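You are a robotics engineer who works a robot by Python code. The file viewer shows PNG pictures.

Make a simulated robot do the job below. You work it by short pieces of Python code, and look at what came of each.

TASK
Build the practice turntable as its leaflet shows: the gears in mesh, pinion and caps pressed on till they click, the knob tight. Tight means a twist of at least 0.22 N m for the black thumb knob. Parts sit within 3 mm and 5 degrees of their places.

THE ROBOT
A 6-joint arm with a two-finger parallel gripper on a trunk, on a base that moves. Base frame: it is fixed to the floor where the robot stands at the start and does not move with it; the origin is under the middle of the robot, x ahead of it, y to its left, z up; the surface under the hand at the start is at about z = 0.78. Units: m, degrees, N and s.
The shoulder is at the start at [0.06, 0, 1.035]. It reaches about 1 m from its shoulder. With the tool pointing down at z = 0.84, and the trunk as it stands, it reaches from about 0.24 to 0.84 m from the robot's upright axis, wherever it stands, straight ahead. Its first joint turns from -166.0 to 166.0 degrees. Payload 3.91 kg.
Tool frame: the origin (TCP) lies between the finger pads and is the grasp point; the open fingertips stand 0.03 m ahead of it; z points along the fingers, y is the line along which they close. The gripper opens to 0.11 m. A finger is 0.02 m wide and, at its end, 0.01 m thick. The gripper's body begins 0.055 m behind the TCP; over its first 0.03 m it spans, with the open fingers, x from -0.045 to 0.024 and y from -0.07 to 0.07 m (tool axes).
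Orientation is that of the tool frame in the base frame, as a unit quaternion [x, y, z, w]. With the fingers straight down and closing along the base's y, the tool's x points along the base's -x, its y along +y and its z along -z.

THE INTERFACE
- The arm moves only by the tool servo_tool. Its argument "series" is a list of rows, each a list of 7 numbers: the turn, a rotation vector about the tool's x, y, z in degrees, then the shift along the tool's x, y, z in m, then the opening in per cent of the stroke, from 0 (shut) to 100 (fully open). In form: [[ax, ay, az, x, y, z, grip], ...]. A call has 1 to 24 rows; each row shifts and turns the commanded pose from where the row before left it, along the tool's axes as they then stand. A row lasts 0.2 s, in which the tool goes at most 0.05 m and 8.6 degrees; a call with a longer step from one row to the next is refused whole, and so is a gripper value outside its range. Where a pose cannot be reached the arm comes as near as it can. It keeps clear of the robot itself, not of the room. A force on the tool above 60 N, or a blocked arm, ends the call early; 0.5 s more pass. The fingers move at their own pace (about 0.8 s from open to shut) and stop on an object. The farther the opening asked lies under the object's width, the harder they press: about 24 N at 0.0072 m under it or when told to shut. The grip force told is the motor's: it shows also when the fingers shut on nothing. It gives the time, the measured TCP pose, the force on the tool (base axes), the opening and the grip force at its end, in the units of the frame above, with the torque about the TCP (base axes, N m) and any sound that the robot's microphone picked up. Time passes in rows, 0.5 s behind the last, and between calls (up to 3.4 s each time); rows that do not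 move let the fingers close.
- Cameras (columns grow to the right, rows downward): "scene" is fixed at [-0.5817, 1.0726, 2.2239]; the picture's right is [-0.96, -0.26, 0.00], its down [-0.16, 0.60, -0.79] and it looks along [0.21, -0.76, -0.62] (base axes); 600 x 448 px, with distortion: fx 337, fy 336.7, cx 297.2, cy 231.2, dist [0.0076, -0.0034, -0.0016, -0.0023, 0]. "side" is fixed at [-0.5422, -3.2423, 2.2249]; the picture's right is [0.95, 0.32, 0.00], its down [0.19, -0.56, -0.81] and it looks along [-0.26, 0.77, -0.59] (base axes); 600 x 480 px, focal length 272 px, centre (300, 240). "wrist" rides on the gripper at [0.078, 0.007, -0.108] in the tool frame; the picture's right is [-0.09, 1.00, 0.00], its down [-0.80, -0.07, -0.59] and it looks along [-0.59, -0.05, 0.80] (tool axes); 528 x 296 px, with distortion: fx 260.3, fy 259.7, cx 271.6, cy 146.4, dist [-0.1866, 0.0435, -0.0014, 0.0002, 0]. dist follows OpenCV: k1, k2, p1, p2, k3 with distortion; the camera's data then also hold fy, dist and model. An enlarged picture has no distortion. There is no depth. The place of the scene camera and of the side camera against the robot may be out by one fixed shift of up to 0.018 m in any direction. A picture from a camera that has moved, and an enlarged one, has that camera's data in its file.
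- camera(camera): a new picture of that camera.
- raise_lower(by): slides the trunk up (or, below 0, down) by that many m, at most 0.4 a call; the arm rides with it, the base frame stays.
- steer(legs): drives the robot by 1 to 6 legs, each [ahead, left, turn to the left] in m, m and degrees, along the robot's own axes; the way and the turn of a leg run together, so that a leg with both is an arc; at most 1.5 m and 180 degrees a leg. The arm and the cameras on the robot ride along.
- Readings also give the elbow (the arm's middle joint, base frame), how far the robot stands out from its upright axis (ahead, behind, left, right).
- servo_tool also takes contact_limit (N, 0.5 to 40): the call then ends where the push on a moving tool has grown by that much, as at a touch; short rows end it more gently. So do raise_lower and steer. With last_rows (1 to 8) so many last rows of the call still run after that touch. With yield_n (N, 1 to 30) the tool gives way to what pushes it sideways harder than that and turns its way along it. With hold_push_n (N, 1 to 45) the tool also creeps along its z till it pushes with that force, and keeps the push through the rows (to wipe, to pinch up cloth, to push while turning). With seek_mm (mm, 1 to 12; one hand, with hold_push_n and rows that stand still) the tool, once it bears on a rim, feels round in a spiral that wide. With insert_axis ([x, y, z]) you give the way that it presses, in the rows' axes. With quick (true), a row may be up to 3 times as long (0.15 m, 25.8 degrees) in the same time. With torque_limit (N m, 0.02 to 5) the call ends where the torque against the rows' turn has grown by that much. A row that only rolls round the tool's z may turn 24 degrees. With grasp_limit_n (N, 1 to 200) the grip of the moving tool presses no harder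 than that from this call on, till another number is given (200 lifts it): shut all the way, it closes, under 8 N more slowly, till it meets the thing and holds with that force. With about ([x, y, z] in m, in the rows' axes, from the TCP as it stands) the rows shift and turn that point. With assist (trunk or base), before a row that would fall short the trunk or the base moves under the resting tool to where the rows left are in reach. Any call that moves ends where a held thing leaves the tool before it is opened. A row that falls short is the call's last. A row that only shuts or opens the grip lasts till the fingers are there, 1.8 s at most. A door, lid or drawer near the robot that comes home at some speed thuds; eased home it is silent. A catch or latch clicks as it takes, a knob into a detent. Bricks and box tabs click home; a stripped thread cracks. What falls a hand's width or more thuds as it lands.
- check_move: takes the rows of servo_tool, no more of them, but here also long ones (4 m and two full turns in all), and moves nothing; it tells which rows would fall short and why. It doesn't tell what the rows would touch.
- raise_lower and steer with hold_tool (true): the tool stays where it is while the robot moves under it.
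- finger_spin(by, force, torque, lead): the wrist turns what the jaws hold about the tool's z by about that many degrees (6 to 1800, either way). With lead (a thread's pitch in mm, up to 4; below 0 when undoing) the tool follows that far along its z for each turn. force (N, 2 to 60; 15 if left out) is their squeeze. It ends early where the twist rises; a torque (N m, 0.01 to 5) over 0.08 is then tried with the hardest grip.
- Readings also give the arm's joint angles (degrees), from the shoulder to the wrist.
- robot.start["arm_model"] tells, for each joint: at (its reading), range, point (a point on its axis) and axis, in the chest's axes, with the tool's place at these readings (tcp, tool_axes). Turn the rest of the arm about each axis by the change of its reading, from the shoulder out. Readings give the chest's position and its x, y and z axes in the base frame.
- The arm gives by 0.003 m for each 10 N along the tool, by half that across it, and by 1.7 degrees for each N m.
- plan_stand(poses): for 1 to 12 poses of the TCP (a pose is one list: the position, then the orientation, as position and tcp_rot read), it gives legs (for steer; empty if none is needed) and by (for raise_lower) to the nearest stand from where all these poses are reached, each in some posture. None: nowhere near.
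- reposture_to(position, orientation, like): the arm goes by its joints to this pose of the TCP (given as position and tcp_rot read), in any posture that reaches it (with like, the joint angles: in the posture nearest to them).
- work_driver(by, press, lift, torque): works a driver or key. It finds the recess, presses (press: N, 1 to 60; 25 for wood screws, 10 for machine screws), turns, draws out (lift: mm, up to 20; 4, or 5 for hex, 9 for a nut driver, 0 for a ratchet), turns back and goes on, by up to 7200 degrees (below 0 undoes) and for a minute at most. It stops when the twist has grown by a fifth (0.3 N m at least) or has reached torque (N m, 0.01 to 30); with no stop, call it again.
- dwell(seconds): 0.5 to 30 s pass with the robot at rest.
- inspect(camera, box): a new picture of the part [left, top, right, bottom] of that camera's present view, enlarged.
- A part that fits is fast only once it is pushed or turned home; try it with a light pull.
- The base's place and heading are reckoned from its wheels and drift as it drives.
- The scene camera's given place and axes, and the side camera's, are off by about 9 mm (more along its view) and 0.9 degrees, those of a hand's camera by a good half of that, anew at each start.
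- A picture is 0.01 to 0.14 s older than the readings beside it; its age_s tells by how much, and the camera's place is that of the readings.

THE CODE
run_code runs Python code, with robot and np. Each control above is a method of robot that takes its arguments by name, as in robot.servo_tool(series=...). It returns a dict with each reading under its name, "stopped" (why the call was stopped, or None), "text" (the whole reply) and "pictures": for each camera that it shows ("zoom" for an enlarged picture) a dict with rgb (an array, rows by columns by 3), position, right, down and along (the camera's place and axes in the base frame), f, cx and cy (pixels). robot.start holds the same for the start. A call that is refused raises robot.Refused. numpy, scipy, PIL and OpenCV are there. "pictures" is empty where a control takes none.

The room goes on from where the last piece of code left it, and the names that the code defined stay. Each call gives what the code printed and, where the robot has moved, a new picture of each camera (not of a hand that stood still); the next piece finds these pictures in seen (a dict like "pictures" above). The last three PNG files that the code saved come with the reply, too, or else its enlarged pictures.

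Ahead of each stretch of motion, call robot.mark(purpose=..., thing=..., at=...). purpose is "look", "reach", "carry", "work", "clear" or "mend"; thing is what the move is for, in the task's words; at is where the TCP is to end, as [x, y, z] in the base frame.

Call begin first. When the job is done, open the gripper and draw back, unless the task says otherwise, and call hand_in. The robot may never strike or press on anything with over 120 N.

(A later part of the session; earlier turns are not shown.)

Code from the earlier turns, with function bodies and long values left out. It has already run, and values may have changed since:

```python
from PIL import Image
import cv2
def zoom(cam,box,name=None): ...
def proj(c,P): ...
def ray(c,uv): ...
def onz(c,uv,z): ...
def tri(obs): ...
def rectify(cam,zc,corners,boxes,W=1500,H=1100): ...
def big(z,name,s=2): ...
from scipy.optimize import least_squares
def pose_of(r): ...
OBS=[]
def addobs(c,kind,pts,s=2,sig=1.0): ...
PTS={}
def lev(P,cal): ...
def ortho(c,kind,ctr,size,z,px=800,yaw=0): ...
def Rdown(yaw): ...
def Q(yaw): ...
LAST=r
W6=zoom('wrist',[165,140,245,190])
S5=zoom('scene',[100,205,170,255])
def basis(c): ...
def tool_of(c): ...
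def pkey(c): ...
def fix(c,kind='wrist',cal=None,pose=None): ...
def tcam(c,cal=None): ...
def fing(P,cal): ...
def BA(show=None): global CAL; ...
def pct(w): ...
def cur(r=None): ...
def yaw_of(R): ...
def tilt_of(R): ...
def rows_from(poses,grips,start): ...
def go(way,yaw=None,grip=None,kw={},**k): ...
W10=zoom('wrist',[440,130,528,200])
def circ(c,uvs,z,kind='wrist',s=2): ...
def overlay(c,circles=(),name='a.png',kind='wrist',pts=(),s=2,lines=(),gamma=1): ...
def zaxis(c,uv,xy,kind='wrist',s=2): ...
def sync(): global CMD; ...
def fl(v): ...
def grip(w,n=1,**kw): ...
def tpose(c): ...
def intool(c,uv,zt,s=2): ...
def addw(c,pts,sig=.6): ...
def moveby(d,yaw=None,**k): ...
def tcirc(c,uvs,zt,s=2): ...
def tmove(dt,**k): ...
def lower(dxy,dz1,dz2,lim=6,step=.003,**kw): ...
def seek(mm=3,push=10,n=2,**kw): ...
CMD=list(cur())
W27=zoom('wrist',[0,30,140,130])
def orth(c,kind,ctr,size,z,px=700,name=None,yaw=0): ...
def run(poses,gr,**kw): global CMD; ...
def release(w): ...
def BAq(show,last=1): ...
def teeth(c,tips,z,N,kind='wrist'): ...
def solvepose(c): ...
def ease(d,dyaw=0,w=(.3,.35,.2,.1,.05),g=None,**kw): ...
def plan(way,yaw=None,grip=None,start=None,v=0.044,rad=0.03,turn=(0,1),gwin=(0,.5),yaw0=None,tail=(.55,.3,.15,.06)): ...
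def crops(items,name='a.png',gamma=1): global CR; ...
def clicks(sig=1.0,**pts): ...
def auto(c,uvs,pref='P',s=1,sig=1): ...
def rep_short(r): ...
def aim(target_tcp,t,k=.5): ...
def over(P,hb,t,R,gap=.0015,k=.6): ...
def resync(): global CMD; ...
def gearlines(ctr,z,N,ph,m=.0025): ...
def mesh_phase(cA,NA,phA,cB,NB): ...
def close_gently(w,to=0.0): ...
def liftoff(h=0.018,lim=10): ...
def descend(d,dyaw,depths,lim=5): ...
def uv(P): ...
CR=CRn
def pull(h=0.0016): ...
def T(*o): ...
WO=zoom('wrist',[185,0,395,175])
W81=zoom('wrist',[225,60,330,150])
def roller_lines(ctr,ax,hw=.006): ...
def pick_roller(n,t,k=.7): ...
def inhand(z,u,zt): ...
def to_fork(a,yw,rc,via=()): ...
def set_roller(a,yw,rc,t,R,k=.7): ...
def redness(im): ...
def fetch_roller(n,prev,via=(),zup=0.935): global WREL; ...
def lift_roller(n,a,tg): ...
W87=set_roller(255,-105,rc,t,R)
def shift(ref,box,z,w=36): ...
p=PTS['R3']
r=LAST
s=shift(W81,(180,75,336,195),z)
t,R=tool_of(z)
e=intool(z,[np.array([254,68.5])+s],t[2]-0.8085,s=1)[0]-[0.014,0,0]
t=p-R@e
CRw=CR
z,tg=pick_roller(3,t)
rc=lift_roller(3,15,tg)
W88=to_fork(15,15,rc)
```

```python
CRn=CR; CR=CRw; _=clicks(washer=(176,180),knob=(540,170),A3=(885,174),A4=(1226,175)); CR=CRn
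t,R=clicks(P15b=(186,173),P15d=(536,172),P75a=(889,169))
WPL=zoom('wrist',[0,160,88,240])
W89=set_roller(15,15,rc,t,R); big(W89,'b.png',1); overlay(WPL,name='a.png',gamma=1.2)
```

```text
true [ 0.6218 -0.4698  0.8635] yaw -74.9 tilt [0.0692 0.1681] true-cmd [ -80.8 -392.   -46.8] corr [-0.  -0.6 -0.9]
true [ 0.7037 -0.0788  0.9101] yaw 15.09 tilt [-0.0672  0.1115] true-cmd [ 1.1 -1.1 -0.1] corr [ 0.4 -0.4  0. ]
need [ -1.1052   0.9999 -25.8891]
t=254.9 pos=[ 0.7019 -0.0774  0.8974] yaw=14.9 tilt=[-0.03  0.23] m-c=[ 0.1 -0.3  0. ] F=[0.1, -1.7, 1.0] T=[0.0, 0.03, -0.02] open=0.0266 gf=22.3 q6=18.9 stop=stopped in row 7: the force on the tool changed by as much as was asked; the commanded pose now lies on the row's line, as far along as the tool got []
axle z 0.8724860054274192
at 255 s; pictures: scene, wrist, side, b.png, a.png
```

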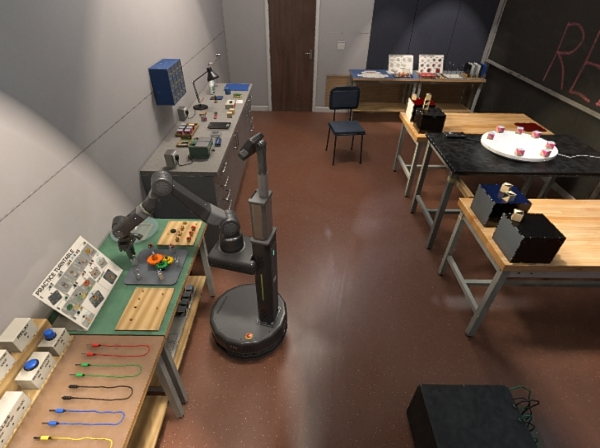

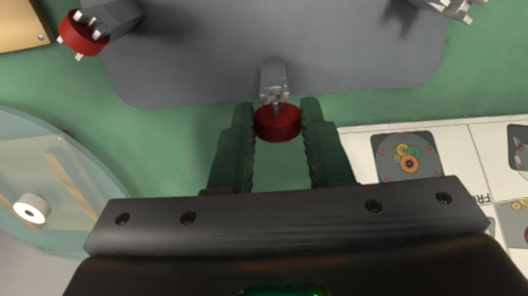

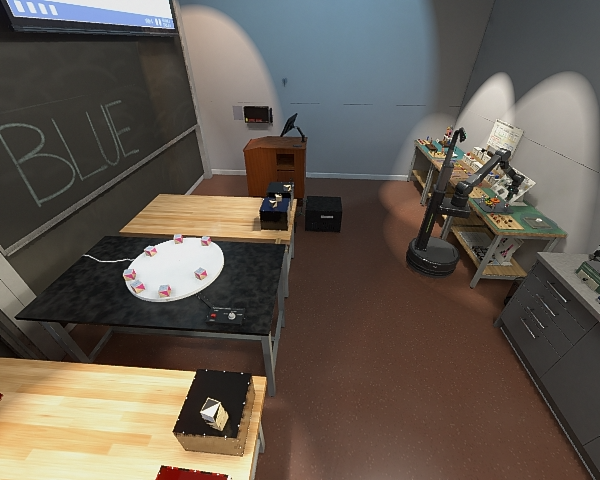

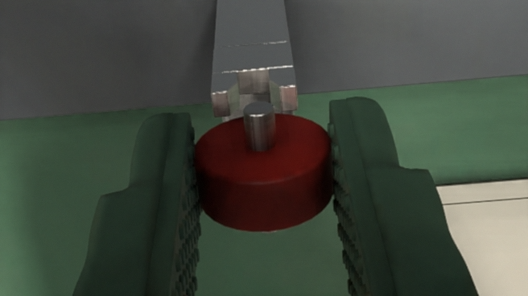

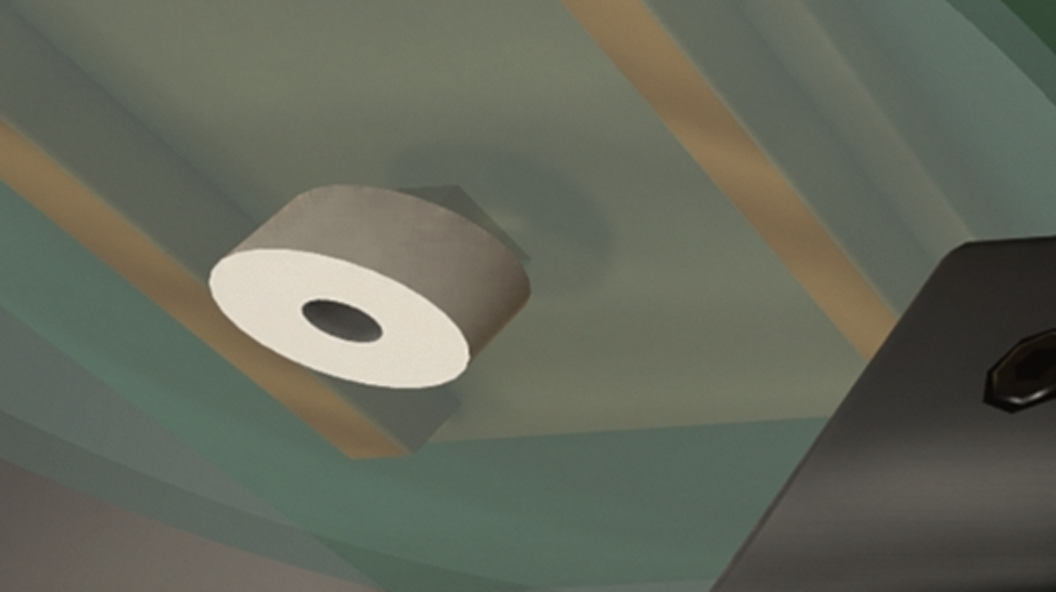

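```python
z=zoom('wrist',[235,80,323,150]); 
tl=[l for l in roller_lines(rc,[1,0,0])]
tc=tcam(z); im=cv2.resize(z['rgb'],None,fx=2,fy=2,interpolation=cv2.INTER_CUBIC); im=(255*(im/255.)**.6).astype(np.uint8)
def rl(ctr,ax):
    ax=np.array(ax,float); e1=np.array([0,1.,0]); e2=np.cross(ax,e1); a=np.linspace(0,2*np.pi,40)[:,None]; o=np.cos(a)*e1+np.sin(a)*e2
    return np.concatenate([ctr+s*.006*ax+.014*o for s in(1,-1)]+[ctr+s*.014*ax+.003*o[::2] for s in(1,-1)])
for u in proj(tc,rl(rc,[1,0,0]))*2: cv2.circle(im,(int(u[0]),int(u[1])),1,(0,255,255),-1)
Image.fromarray(im).save('b.png'); W90=z
crops(['P15b','P15d','P75a','A1'])
```

```text
at 255 s; pictures: b.png, a.png
```

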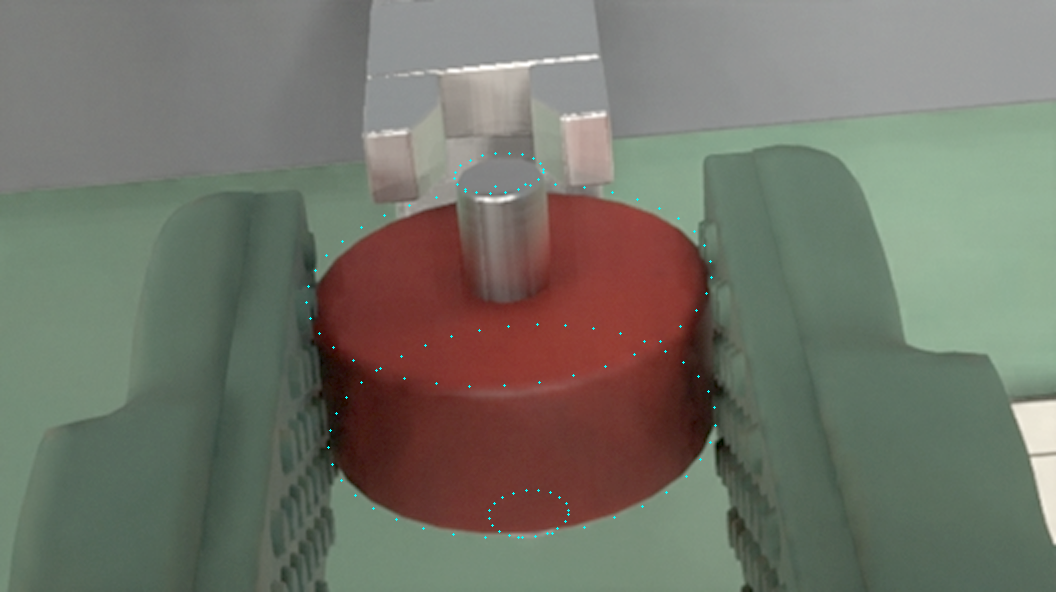

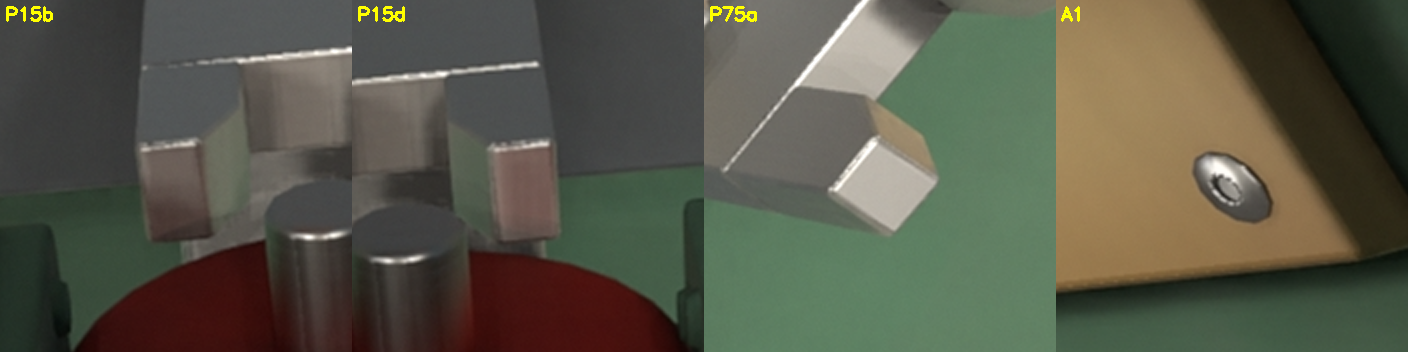

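```python
t,R=clicks(P15b=(175,192),P15d=(526,191),P75a=(884,187),A1=(1230,187))
print('fork rel. roller, tool axes mm',(R.T@(PTS['F15']-t)-rc)*1e3)
print([(o[2],np.round(proj(fix(o[0]),PTS[o[2]])[0]-o[3],1)) for o in OBS[-4:]])
```

```text
true [ 0.7012 -0.0774  0.8973] yaw 15.04 tilt [0.017  0.1305] true-cmd [-0.6 -0.3 -0.1] corr [-0.5  0.  -0.7]
fork rel. roller, tool axes mm [-1.1813 -0.7867 13.0484]
[('P15b', array([ 0.1, -0.4])), ('P15d', array([0.1, 0.5])), ('P75a', array([-0.2, -0.2])), ('A1', array([ 0. , -0.2]))]
at 255 s; pictures: none, as the robot has not moved
```

```python
zt=t[2]-0.859
print('prong edges',intool(W90,[(390,133),(395,200),(586,116),(590,183)],zt)*1e3)
tc=tcam(W90)
near=np.array([(316,315),(330,272),(365,238),(410,215),(455,203),(560,194),(610,200),(660,218),(695,245),(708,280),(690,325),(620,368),(500,390),(400,378),(340,352)])/2
far=np.array([(335,460),(375,500),(440,525),(510,533),(580,526),(650,500),(700,455)])/2
def cdist(uvs,ctr,ax,rr):
    e1=np.array([0,1.,0]); e2=np.cross(ax,e1); a=np.linspace(0,2*np.pi,720)[:,None]; U=proj(tc,ctr+rr*(np.cos(a)*e1+np.sin(a)*e2))
    return np.linalg.norm(U[None]-uvs[:,None],axis=2).min(1)
def f(x):
    c=x[:3]/1e3; ax=np.array([np.cos(x[3]),0,np.sin(x[3])])
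    return np.r_[cdist(near,c+ax*x[4]/1e3,ax,x[5]/1e3),cdist(far,c-ax*x[4]/1e3,ax,x[5]/1e3),2*(proj(tc,c+ax*.014)[0]-np.array([501,178])/2),(x[2]-25.2)/.7]
s=least_squares(f,[-1.7,0,25.2,0,5.6,13.8],diff_step=1e-3,x_scale=[1,1,1,.05,1,1]); print(s.x,np.degrees(s.x[3]),np.round(s.fun,1))
print('W27 prong',[uv(p) for p in onz(fix(W27),np.array([(40,332),(118,324),(307,305),(382,297)])/2,0.859)])
```

```text
prong edges [[ 9.7352 -7.9381 38.2614]
 [ 4.3452 -8.1638 38.2614]
 [ 9.7278  6.328  38.2614]
 [ 4.3678  6.3197 38.2614]]
[-2.2815  0.0749 25.6311 -0.0006  5.6852 13.6853] -0.036270215296615324 [ 0.2  1.   0.3  0.6  0.3  0.2  0.5  0.3  0.5  0.6  1.   0.6  0.6  1.4  0.2  1.9  0.9  1.2  0.4  0.6  0.6  0.3  0.6 -0.8  0.6]
W27 prong [array([ 391. , -248.5,  859. ]), array([ 397. , -248.5,  859. ]), array([ 411.2, -248.5,  859. ]), array([ 416.8, -248.4,  859. ])]
at 255 s; pictures: none, as the robot has not moved
```

```python
robot.mark(purpose='mend',thing='roller 3',at=[0.7025,-0.0778,0.877])
r=descend(tmove([-0.0007,-0.0005,-0.0007]),0,[.002,.004,.007,.011,.014,.017,.020,.022,.024,.026],lim=4)
z=zoom('wrist',[225,65,330,165]); big(z,'b.png',1); print('axle z',(tool_of(z)[0][2]+r['position'][2])/2-rc[2])
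```

```text
t=256.5 pos=[ 0.7031 -0.0778  0.8972] yaw=14.9 tilt=[0.08 0.24] m-c=[ 0.5 -0.4  0. ] F=[1.9, 0.6, -0.7] T=[-0.01, -0.06, 0.02] open=0.0266 gf=22.1 q6=18.9 stop=stopped in row 5: the force on the tool changed by as much as was asked; the commanded pose now lies on the row's line, as far along as the tool got []
axle z 0.8716989027917507
at 257 s; pictures: scene, wrist, side, b.png
```

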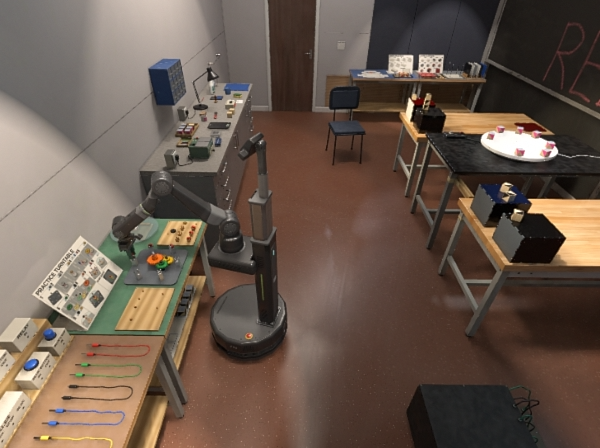

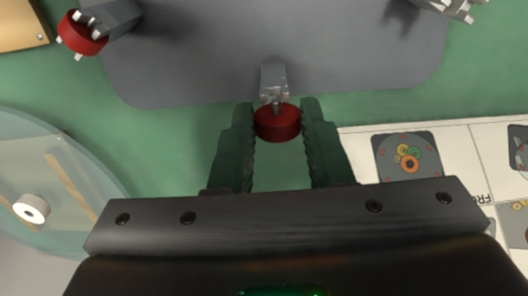

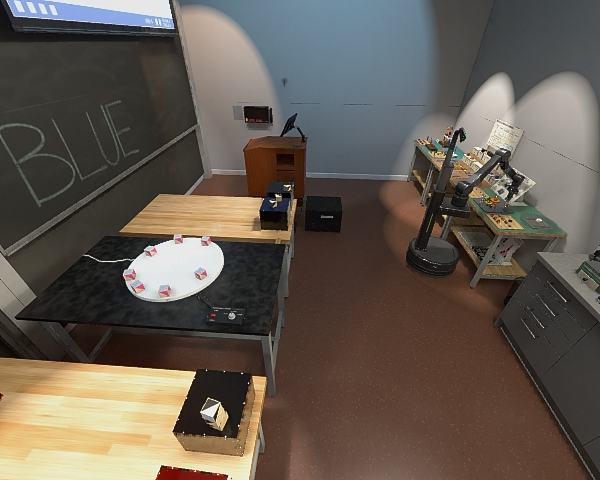

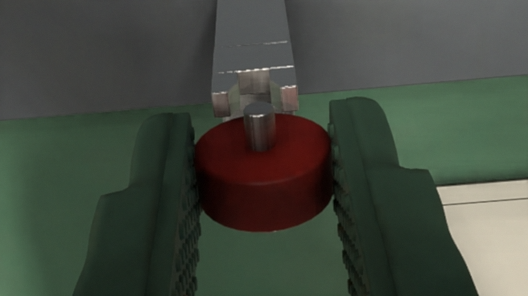

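```python
r=seek(2,6); resync()
z=zoom('wrist',[225,65,330,165]); big(z,'b.png',2); print('axle z',(tool_of(z)[0][2]+r['position'][2])/2-rc[2])
```

```text
t=263.8 pos=[ 0.7039 -0.0783  0.8769] yaw=14.7 tilt=[-0.38  0.3 ] m-c=[0.  0.  0.1] F=[-1.8, 0.6, 0.5] T=[0.08, 0.04, 0.01] open=0.0266 gf=22.2 q6=18.5 stop=stopped in row 2: it sank and bears again, or is held from two sides; the commanded pose is now the measured one ['mean force: [1.33, -0.45, 3.5]', 'the tool went since the first touch: [0.0023, -0.0004, 0.0001]']
axle z 0.8520443336120115
at 264 s; pictures: scene, wrist, side, b.png
```

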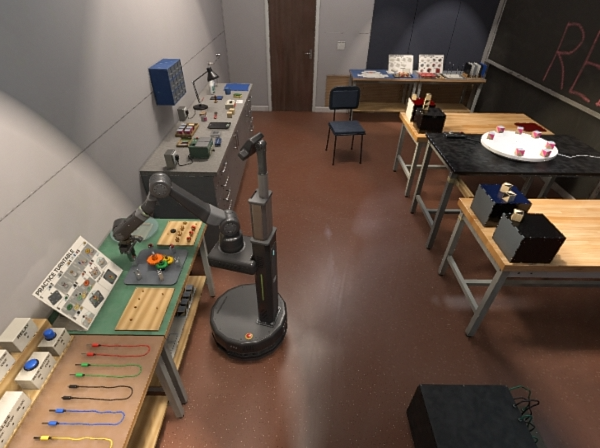

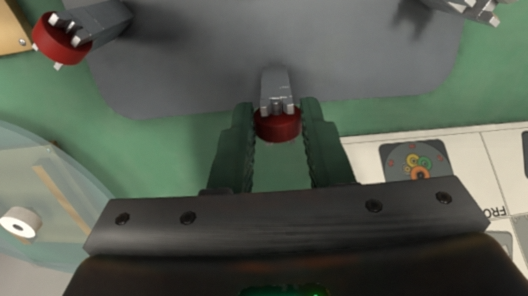

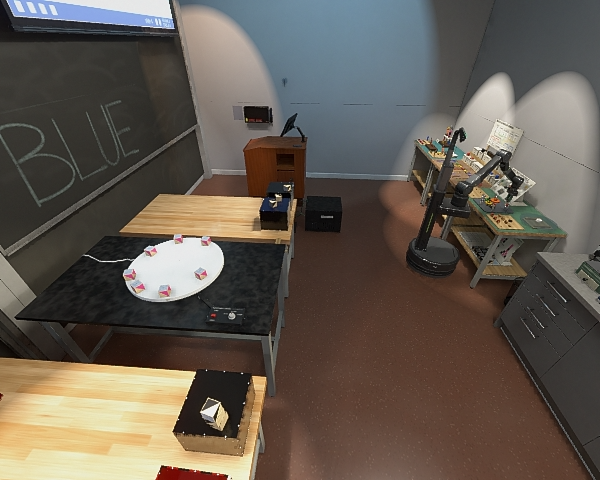

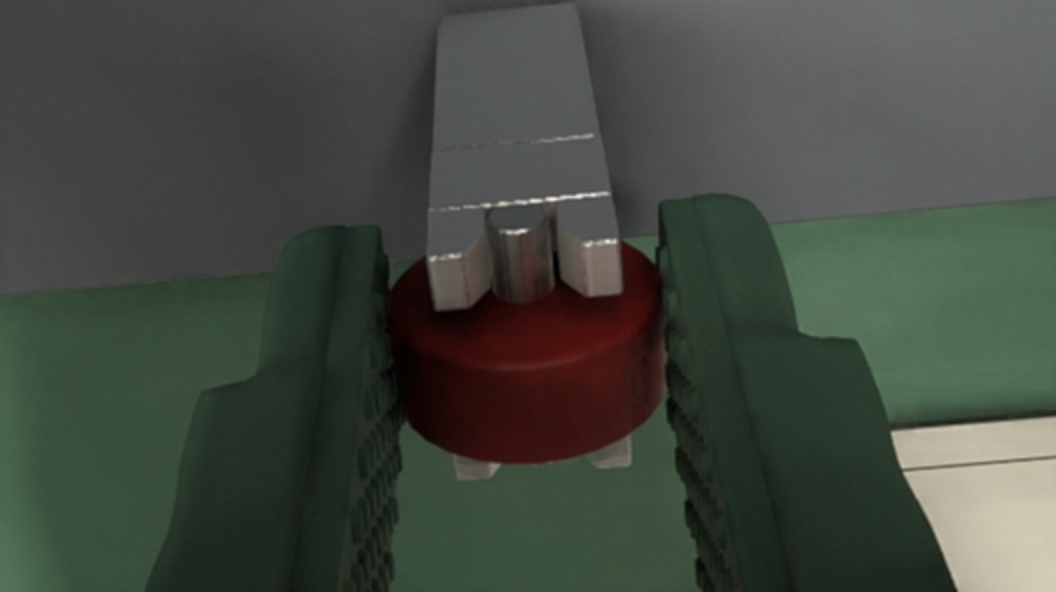

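```python
tg=fetch_roller(4,'roller 3')
rc=lift_roller(4,75,tg)
def to_fork(a,yw,rc,zup=0.93,zin=0.945,via=()):
    F=PTS[f'F{a}']; tgt=F+[0,0,0.026]-Rdown(yw)@rc
    r=go([[*CMD[0][:2],zup],*via,[tgt[0],tgt[1],zin],tgt],yw,rad=.03,turn=(.15,.85))
    assert r['opening']>0.025
    z=zoom('wrist',[225,55,330,155]); big(z,'b.png',1); return z
W91=to_fork(75,-105,rc,0.95,0.97,via=[[0.56,-0.2,0.975]]); crops(['P75a','P75c','pinC','P135d'])
```

```text
t=264.6 pos=[ 0.7062 -0.0789  0.8767] yaw=14.7 tilt=[-0.38  0.3 ] m-c=[ 2.5 -0.9 -0.6] F=[-0.1, 0.3, -0.4] T=[0.0, -0.01, -0.01] open=0.0409 gf=0.0 q6=18.4 stop=None ['mean force: [-1.33, 0.91, 1.07]']
t=269.2 pos=[ 0.5207 -0.3737  0.8625] yaw=-74.9 tilt=[ 0.11 -0.23] m-c=[ 1.7 -0.3 -0.5] F=[0.0, 0.6, 0.5] T=[-0.01, 0.01, 0.01] open=0.0409 gf=0.0 q6=81.3 stop=None []
match 0.977 -4 0
true-cmd [ 0.4767  1.6003 -0.2926]
t=270.4 pos=[ 0.5188 -0.3752  0.8325] yaw=-74.9 tilt=[ 0.11 -0.23] m-c=[ 0.1 -0.7 -1.2] F=[-0.1, -0.4, 0.3] T=[0.01, 0.04, -0.01] open=0.0409 gf=0.1 q6=81.0 stop=None []
t=272.2 pos=[ 0.5183 -0.3747  0.8326] yaw=-74.9 tilt=[ 0.02 -0.16] m-c=[-0.4 -0.2 -1.1] F=[0.5, 0.9, 1.5] T=[-0.04, -0.02, 0.0] open=0.0267 gf=22.2 q6=81.0 stop=None ['mean force: [0.1, 0.15, 0.79]']
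grip at [ 403.4 -495.9  832.3] roller [ 404.7 -495.   808.5]
t=273.6 pos=[ 0.5212 -0.3753  0.8463] yaw=-74.9 tilt=[ 0.11 -0.23] m-c=[ 2.5 -0.8 -1.4] F=[-1.0, -0.7, -0.3] T=[-0.03, -0.01, -0.03] open=0.0267 gf=21.7 q6=81.2 stop=None []
match 0.953 0 4
roller in hand [-0.121   0.0102 23.7839]
t=278.2 pos=[0.6147 0.0141 0.9084] yaw=-105.1 tilt=[ 0.14 -0.18] m-c=[ 1.   0.8 -0.4] F=[-0.3, 0.1, -0.3] T=[0.0, -0.01, -0.04] open=0.0267 gf=21.3 q6=152.2 stop=None []
at 278 s; pictures: scene, wrist, side, b.png, a.png
```

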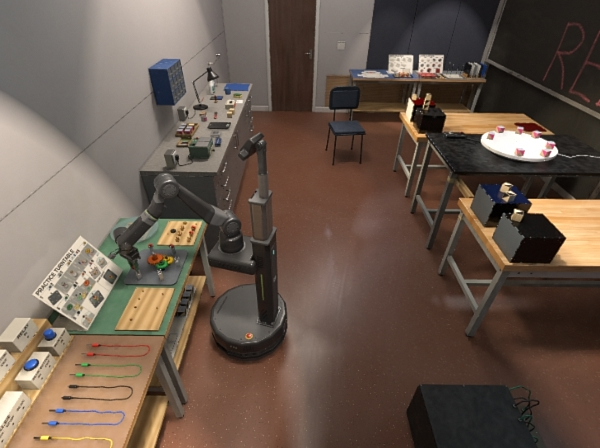

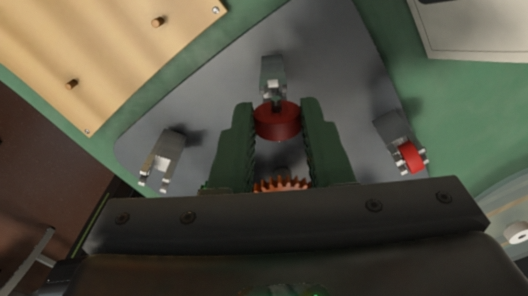

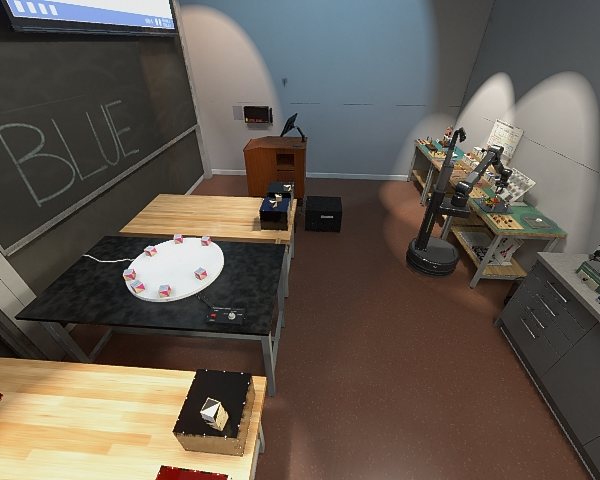

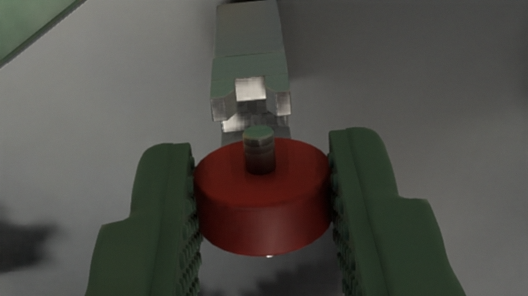

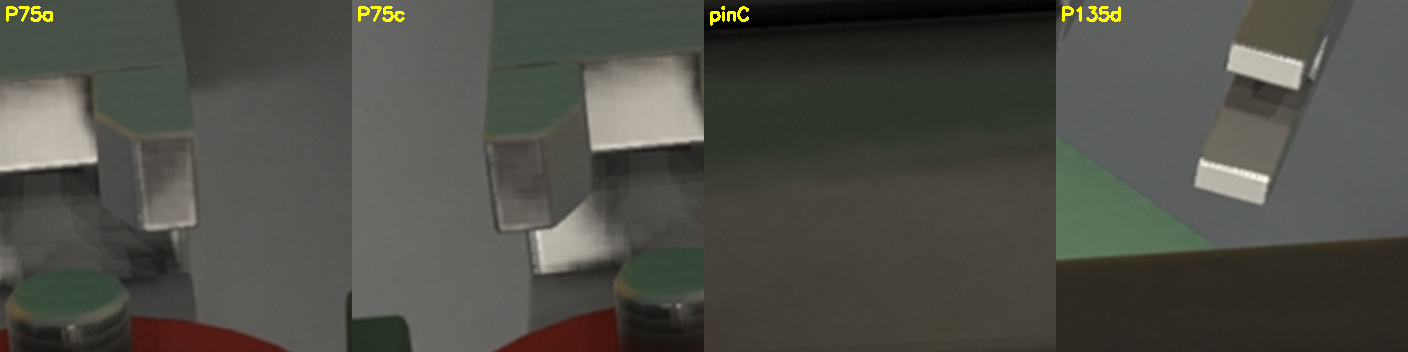

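```python
t,R=clicks(P75a=(165,183),P75c=(520,185),P135d=(1232,182))
def blend(rc,z0=0.0248):
    z=(rc[2]+z0)/2; return np.array([rc[0]-(z-rc[2])*.5-0.0002,rc[1],z])
rc=blend(rc)
def set_roller(n,a,yw,rc,t,R,k=.7):
    F=PTS[f'F{a}']; print('need',(F-(t+R@rc))*1e3)
    d=over(F,rc,t,R,gap=.0155,k=k); dy=(yw-yaw_of(R)); dy=dy if abs(dy)>.6 else 0
    r=descend(d,dy,[.002,.004,.007,.011,.014,.017,.020,.022,.024,.026],lim=4)
    if r['position'][2]-rc[2]>0.8555:
        robot.mark(purpose='work',thing=f'roller {n}',at=[float(F[0]),float(F[1]),0.877])
        r=seek(2,6); resync()
    z=zoom('wrist',[225,65,330,165]); big(z,'b.png',1); zt=(tool_of(z)[0][2]+r['position'][2])/2; print('axle z',zt-rc[2]); return z
W92=set_roller(4,75,-105,rc,t,R)
```

```text
true [0.6156 0.0151 0.9085] yaw -105.05 tilt [ 0.1974 -0.2089] true-cmd [ 1.9  1.8 -0.3] corr [0.7 0.3 0.3]
need [ -1.8352  -1.296  -25.223 ]
t=281.0 pos=[0.6132 0.0124 0.8765] yaw=-105.1 tilt=[ 0.14 -0.18] m-c=[ 0.7 -0.2  0. ] F=[-1.2, 0.4, -0.3] T=[0.02, 0.07, 0.0] open=0.0267 gf=21.9 q6=152.2 stop=stopped in row 12: the force on the tool changed by as much as was asked; the commanded pose now lies on the row's line, as far along as the tool got []
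axle z 0.8524633107755788
at 281 s; pictures: scene, wrist, side, b.png
```

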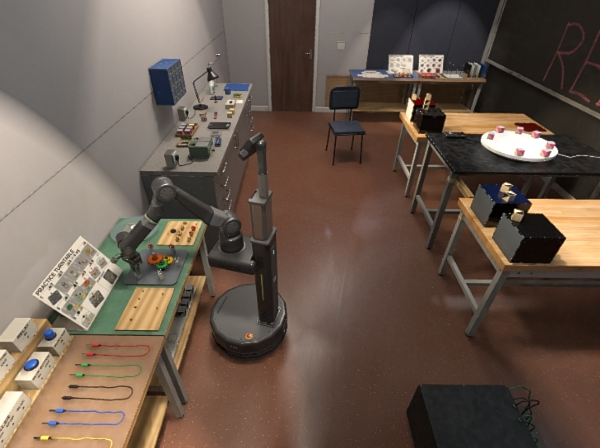

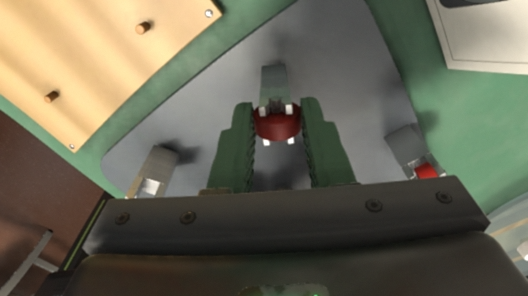

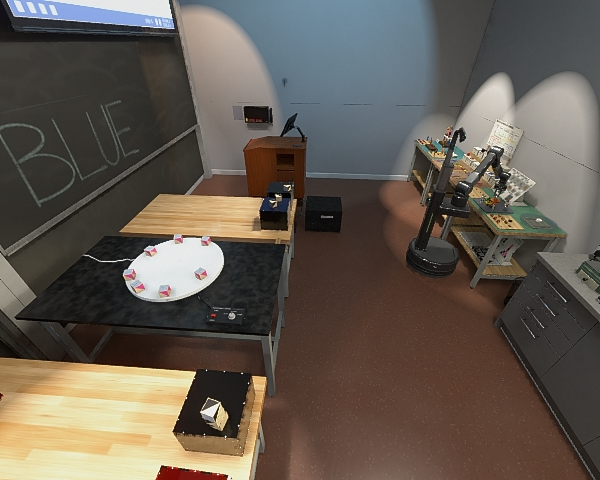

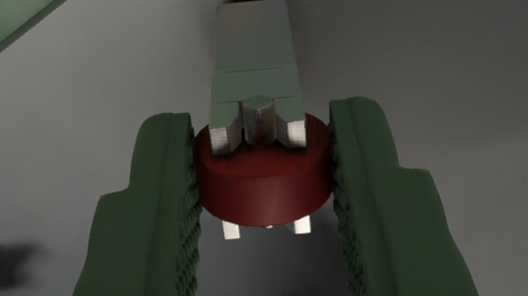

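```python
tg=fetch_roller(5,'roller 4',via=[[0.578,-0.16,0.97]],zup=0.97)
rc=blend(lift_roller(5,135,tg))
W93=to_fork(135,-45,rc); crops(['P135a','P135c','B1','P195b'])
```

```text
t=281.6 pos=[0.6134 0.0109 0.8754] yaw=-105.1 tilt=[ 0.05 -0.25] m-c=[ 0.9 -1.7 -1.1] F=[-0.1, 0.0, -0.1] T=[0.03, 0.01, -0.03] open=0.0417 gf=0.1 q6=152.1 stop=None ['mean force: [-0.46, 0.24, 0.17]']
t=286.2 pos=[ 0.5368 -0.4308  0.8632] yaw=-74.9 tilt=[ 0.34 -0.12] m-c=[2.2 0.5 0.2] F=[-0.4, -0.1, -0.3] T=[0.02, 0.0, 0.0] open=0.0417 gf=0.0 q6=71.4 stop=None []
match 0.958 -6 -1
true-cmd [0.7493 1.8394 0.6297]
t=287.6 pos=[ 0.5362 -0.4328  0.8325] yaw=-74.9 tilt=[ 0.34 -0.12] m-c=[ 2.2 -0.2 -0.6] F=[-0.2, -0.6, -0.3] T=[0.01, -0.03, 0.0] open=0.0417 gf=0.0 q6=71.1 stop=None []
t=289.4 pos=[ 0.5366 -0.4332  0.833 ] yaw=-75.0 tilt=[ 0.02 -0.16] m-c=[ 2.6 -0.6 -0.1] F=[-1.3, -1.5, 0.5] T=[-0.03, 0.07, -0.01] open=0.0266 gf=22.2 q6=71.1 stop=None ['mean force: [-0.43, -0.18, 0.15]']
grip at [ 405.2 -556.7  833.1] roller [ 404.7 -555.   808.5]
t=290.7 pos=[ 0.5349 -0.4337  0.8464] yaw=-75.0 tilt=[ 0.02 -0.16] m-c=[ 0.9 -1.1 -0.7] F=[0.3, 0.2, -0.2] T=[-0.01, 0.01, 0.04] open=0.0266 gf=21.6 q6=71.0 stop=None []
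match 0.927 0 3
roller in hand [-0.3384  0.0104 24.6143]
t=294.6 pos=[ 0.4901 -0.0198  0.9106] yaw=-45.2 tilt=[ 0.06 -0.15] m-c=[ 0.5 -0.2  0.9] F=[-0.1, 0.1, -1.7] T=[-0.02, 0.06, -0.01] open=0.0266 gf=22.0 q6=101.3 stop=None []
at 295 s; pictures: scene, wrist, side, b.png, a.png
```

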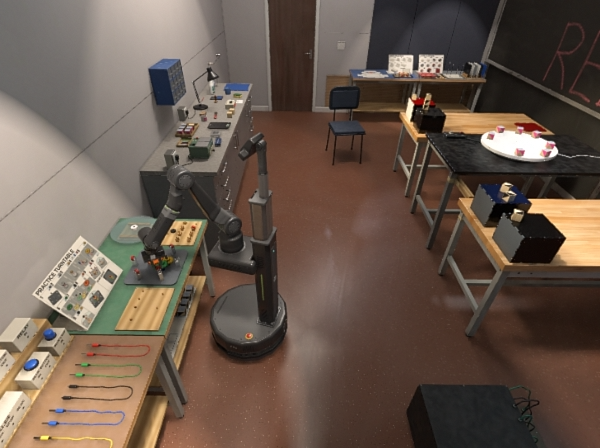

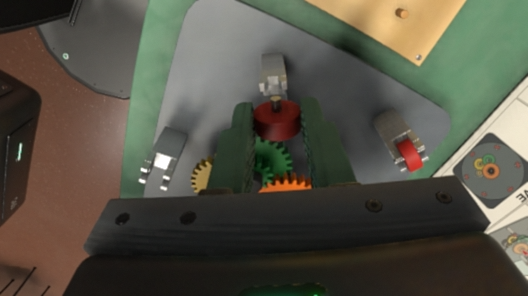

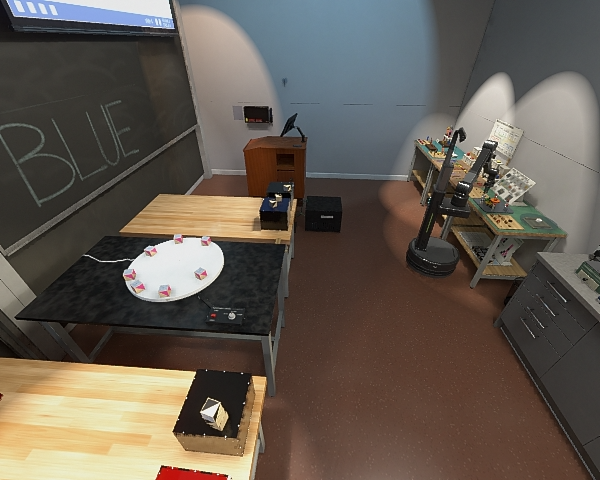

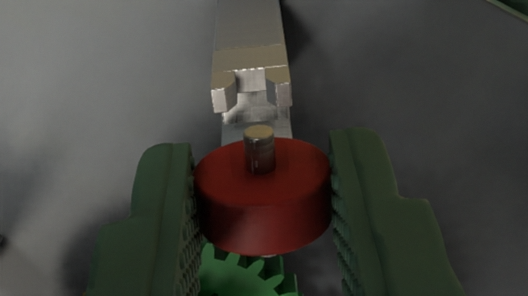

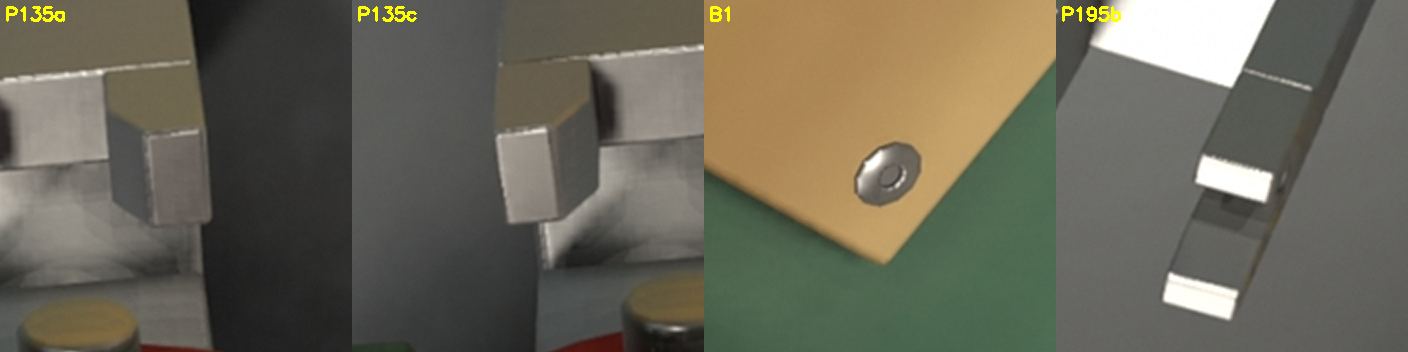

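```python
t,R=clicks(P135a=(177,176),P135c=(525,175),B1=(889,175),P195b=(1235,180))
W94=set_roller(5,135,-45,rc,t,R)
```

```text
true [ 0.4902 -0.0184  0.9102] yaw -45.2 tilt [ 0.0896 -0.1115] true-cmd [0.7 1.2 0.5] corr [ 0.2 -0.1 -0.4]
need [ -0.7197  -1.1518 -26.5179]
t=297.4 pos=[ 0.4893 -0.0209  0.8814] yaw=-45.2 tilt=[ 0.17 -0.19] m-c=[ 0.3 -0.6  0. ] F=[-0.1, -0.4, 1.7] T=[-0.01, 0.04, 0.07] open=0.0266 gf=22.2 q6=101.2 stop=stopped in row 11: the force on the tool changed by as much as was asked; the commanded pose now lies on the row's line, as far along as the tool got []
t=303.4 pos=[ 0.4914 -0.0217  0.8774] yaw=-44.7 tilt=[-0.29  0.49] m-c=[0.  0.  0.6] F=[-3.0, 3.3, 1.9] T=[0.02, 0.05, -0.03] open=0.0266 gf=21.9 q6=99.5 stop=stopped in row 2: it sank and bears again, or is held from two sides; the commanded pose is now the measured one ['mean force: [-0.39, -0.95, 5.19]', 'the tool went since the first touch: [0.0009, -0.0011, 0.0001]']
axle z 0.8524129837229951
at 303 s; pictures: scene, wrist, side, b.png
```

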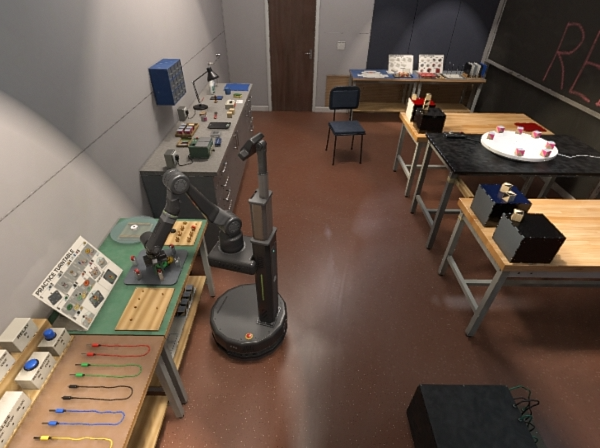

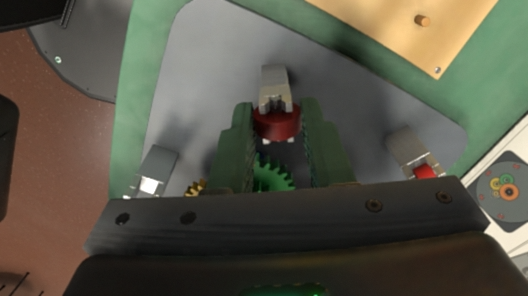

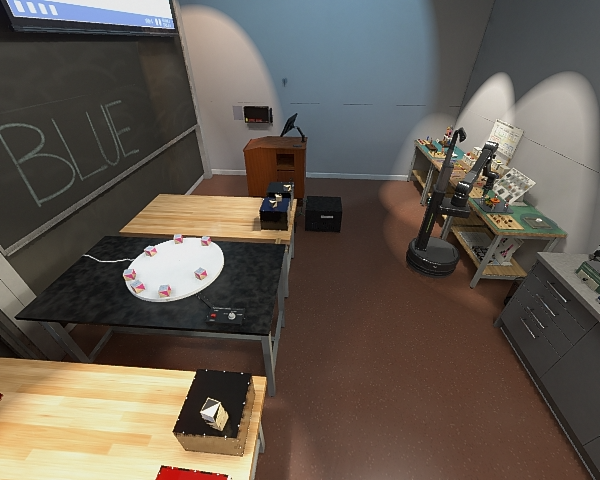

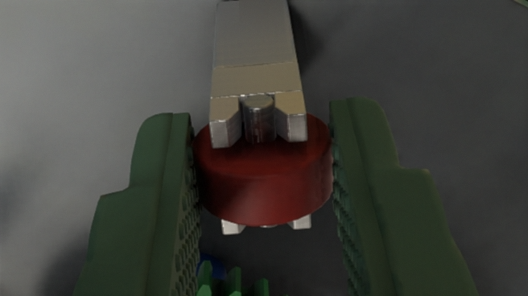

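```python
tg=fetch_roller(6,'roller 5')
rc=blend(lift_roller(6,195,tg))
W95=to_fork(195,15,rc); crops(['P195a','P195c','shaft','A2','B2'])
```

```text
t=304.3 pos=[ 0.4916 -0.0218  0.8763] yaw=-44.7 tilt=[-0.23  0.34] m-c=[ 0.6 -0.7 -0.8] F=[0.3, 0.0, 0.1] T=[0.03, -0.01, 0.0] open=0.0408 gf=0.2 q6=99.5 stop=None ['mean force: [-1.22, 1.19, 0.47]']
t=308.6 pos=[ 0.551  -0.4881  0.8634] yaw=-74.9 tilt=[ 0.25 -0.05] m-c=[0.9 1.2 0.4] F=[-0.8, -0.2, 0.6] T=[0.01, 0.04, -0.05] open=0.0408 gf=0.0 q6=62.4 stop=None []
match 0.927 -5 0
true-cmd [0.5822 1.8998 0.3655]
t=310.1 pos=[ 0.5517 -0.4894  0.8334] yaw=-74.9 tilt=[ 0.25 -0.05] m-c=[2.  1.2 0.2] F=[-0.4, 0.1, 0.1] T=[-0.02, 0.0, 0.01] open=0.0408 gf=0.0 q6=62.2 stop=None []
t=311.5 pos=[ 0.5506 -0.4899  0.8336] yaw=-74.9 tilt=[-0.23 -0.11] m-c=[0.9 0.7 0.4] F=[-0.1, -0.2, -1.4] T=[0.0, 0.0, -0.03] open=0.0268 gf=22.0 q6=62.2 stop=None ['mean force: [-0.1, -0.15, 0.16]']
grip at [ 404.7 -614.6  833.7] roller [ 404.7 -615.   808.5]
t=312.9 pos=[ 0.5499 -0.491   0.8483] yaw=-74.9 tilt=[-0.16 -0.02] m-c=[ 0.2 -0.4  1.1] F=[-0.3, 0.2, -0.6] T=[0.0, -0.01, -0.02] open=0.0268 gf=21.5 q6=61.9 stop=None []
match 0.945 0 1
roller in hand [-0.2681  0.0295 25.24  ]
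t=317.2 pos=[ 0.4575 -0.1438  0.9069] yaw=15.2 tilt=[0.11 0.02] m-c=[ 1.   0.  -3.1] F=[-0.8, -0.3, -0.5] T=[-0.01, 0.0, -0.01] open=0.0268 gf=21.9 q6=33.4 stop=None []
at 317 s; pictures: scene, wrist, side, b.png, a.png
```

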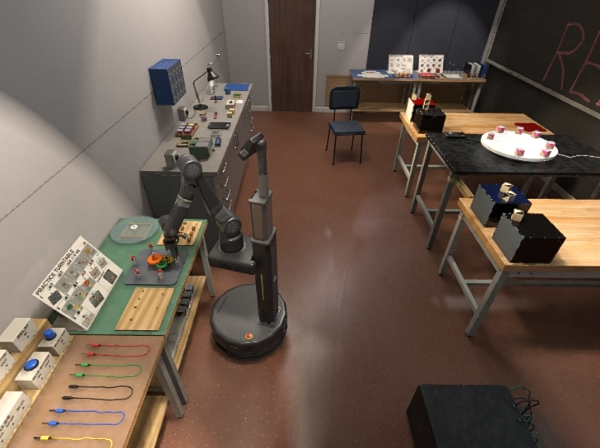

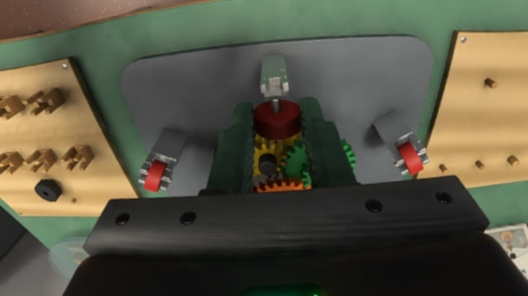

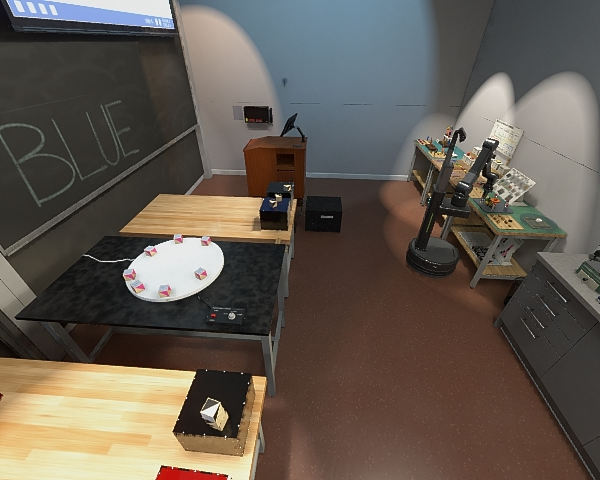

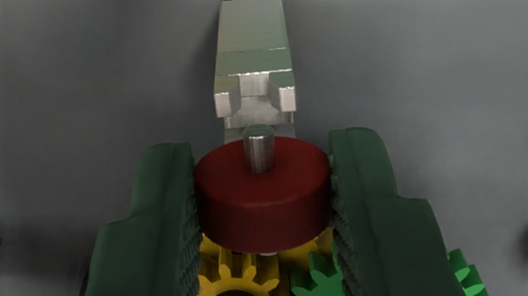

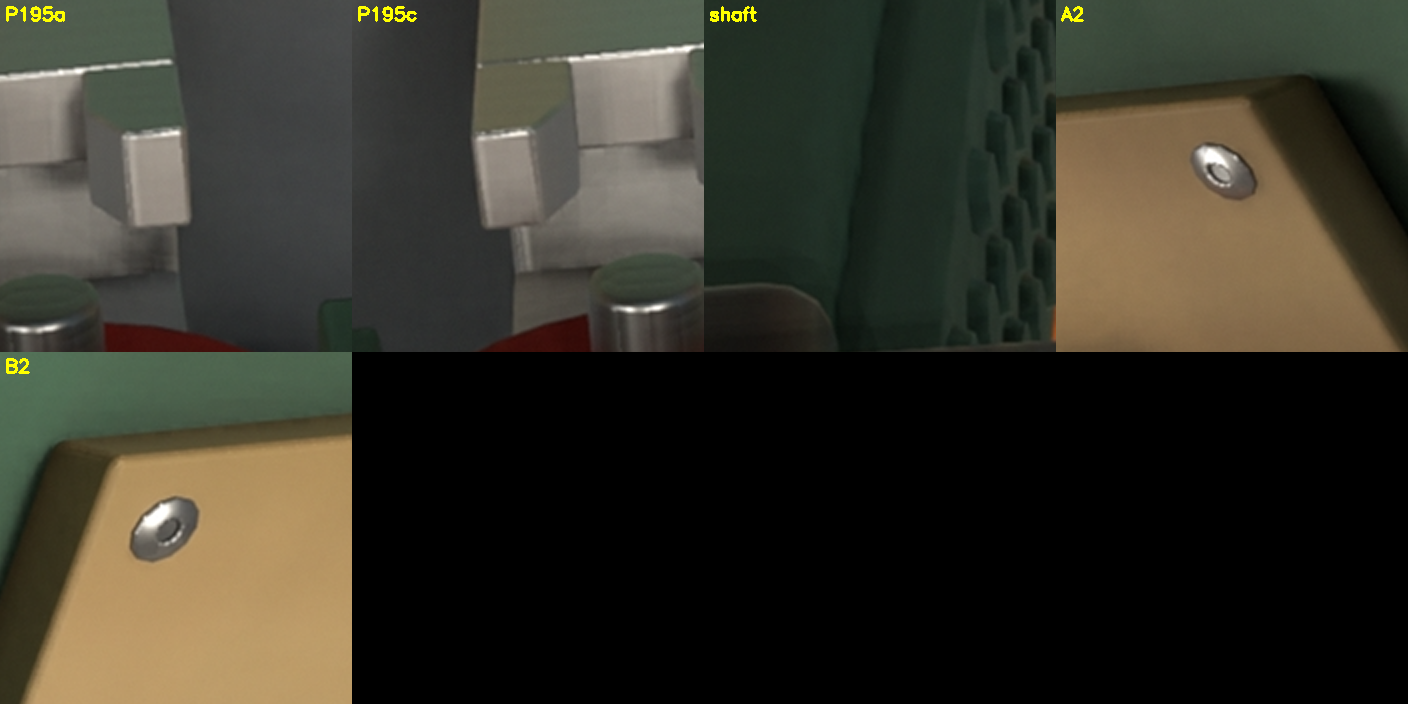

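```python
t,R=clicks(P195a=(156,177),P195c=(508,178),A2=(1222,172),B2=(166,530))
W96=set_roller(6,195,15,rc,t,R)
addw(WPL,dict(hub=(342,321)),sig=1)
BAq(['hub']); H=PTS['hub']
print('hub top',circ(W10,[(527,395),(923,255),(820,202),(625,450),(650,252),(800,402)],H[2])[:2],circ(W6,[(370,315),(572,335),(455,249),(488,399)],H[2])[:2],circ(W6,[(440,322),(502,328),(466,302),(475,348)],H[2])[:2])
for z in(.808,.81,.812,.814): print('hub base',z,circ(W10,[(436,300),(480,226),(600,146),(715,122),(770,133)],z)[:2])
for z in (.800,.803,.806):
    print(z,[uv(p) for p in onz(fix(W10),np.array([(520,151),(595,146),(482,222)])/2,z)],[uv(p) for p in onz(fix(WPL),np.array([(458,185),(400,189),(531,260)])/2,z)])
print(uv(H))
for z in(.806,.812): print('platter',circ(S5,[(174,505),(450,688),(1001,365),(730,200),(270,650),(850,560)],z,'scene')[:2])
print('orange square',[uv(p) for p in onz(fix(WO),np.array([(410,404),(536,395),(538,497),(423,505)])/2,.8737)])
```

```text
true [ 0.4555 -0.1434  0.908 ] yaw 15.32 tilt [ 0.3252 -0.0127] true-cmd [-1.   0.4 -2. ] corr [-0.3  1.2  0. ]
need [  0.8302  -0.3723 -23.9876]
t=320.4 pos=[ 0.459  -0.1451  0.8775] yaw=15.2 tilt=[0.11 0.02] m-c=[ 2. -1.  0.] F=[-0.1, 0.7, 1.2] T=[0.01, 0.02, -0.03] open=0.0268 gf=21.7 q6=33.2 stop=stopped in row 12: the force on the tool changed by as much as was asked; the commanded pose now lies on the row's line, as far along as the tool got []
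axle z 0.8529910523003559
wrist mount (tool mm) [-0.077  -4.9805  1.7774] [0.0142 0.3885 0.3088] sd [0.2109 0.4613 0.6562] [0.0689 0.0524 0.046 ] cost 84.5
hub [ 0.9164 -0.3654  0.8268] sd [0.9 0.6 1.1] wr0.5 sc0.3 si0.1 wr0.2 wr0.5

hub top (array([ 0.9166, -0.3656]), np.float64(0.0212649884296503)) (array([ 0.9168, -0.3653]), np.float64(0.021053806087433544)) (array([ 0.9167, -0.3653]), np.float64(0.006460843307915903))
hub base 0.808 (array([ 0.9202, -0.3671]), np.float64(0.02111227894069953))
hub base 0.81 (array([ 0.9173, -0.3659]), np.float64(0.020881773792022572))
hub base 0.812 (array([ 0.9144, -0.3646]), np.float64(0.02065126864322994))
hub base 0.814 (array([ 0.9115, -0.3634]), np.float64(0.020420763494471306))
0.8 [array([ 782.2, -581.2,  800. ]), array([ 791.9, -581.3,  800. ]), array([ 782.9, -593.7,  800. ])] [array([ 781.6, -582.7,  800. ]), array([ 781.5, -595.1,  800. ]), array([ 804.7, -582.9,  800. ])]
0.803 [array([ 778.8, -578.6,  803. ]), array([ 788.3, -578.7,  803. ]), array([ 779.5, -590.9,  803. ])] [array([ 778.8, -578.1,  803. ]), array([ 778.8, -590.4,  803. ]), array([ 801.6, -578.4,  803. ])]
0.806 [array([ 775.4, -576. ,  806. ]), array([ 784.8, -576.1,  806. ]), array([ 776.1, -588.1,  806. ])] [array([ 776. , -573.6,  806. ]), array([ 776. , -585.7,  806. ]), array([ 798.5, -573.9,  806. ])]
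[ 790.6 -590.2  826.8]
platter (array([ 0.9194, -0.3669]), np.float64(0.15232752642844266))
platter (array([ 0.913 , -0.3607]), np.float64(0.1516792892092512))
orange square [array([ 522.1, -267.2,  873.7]), array([ 520.5, -245.8,  873.7]), array([ 541.8, -244.3,  873.7]), array([ 543.5, -265.6,  873.7])]
at 320 s; pictures: scene, wrist, side, b.png
```

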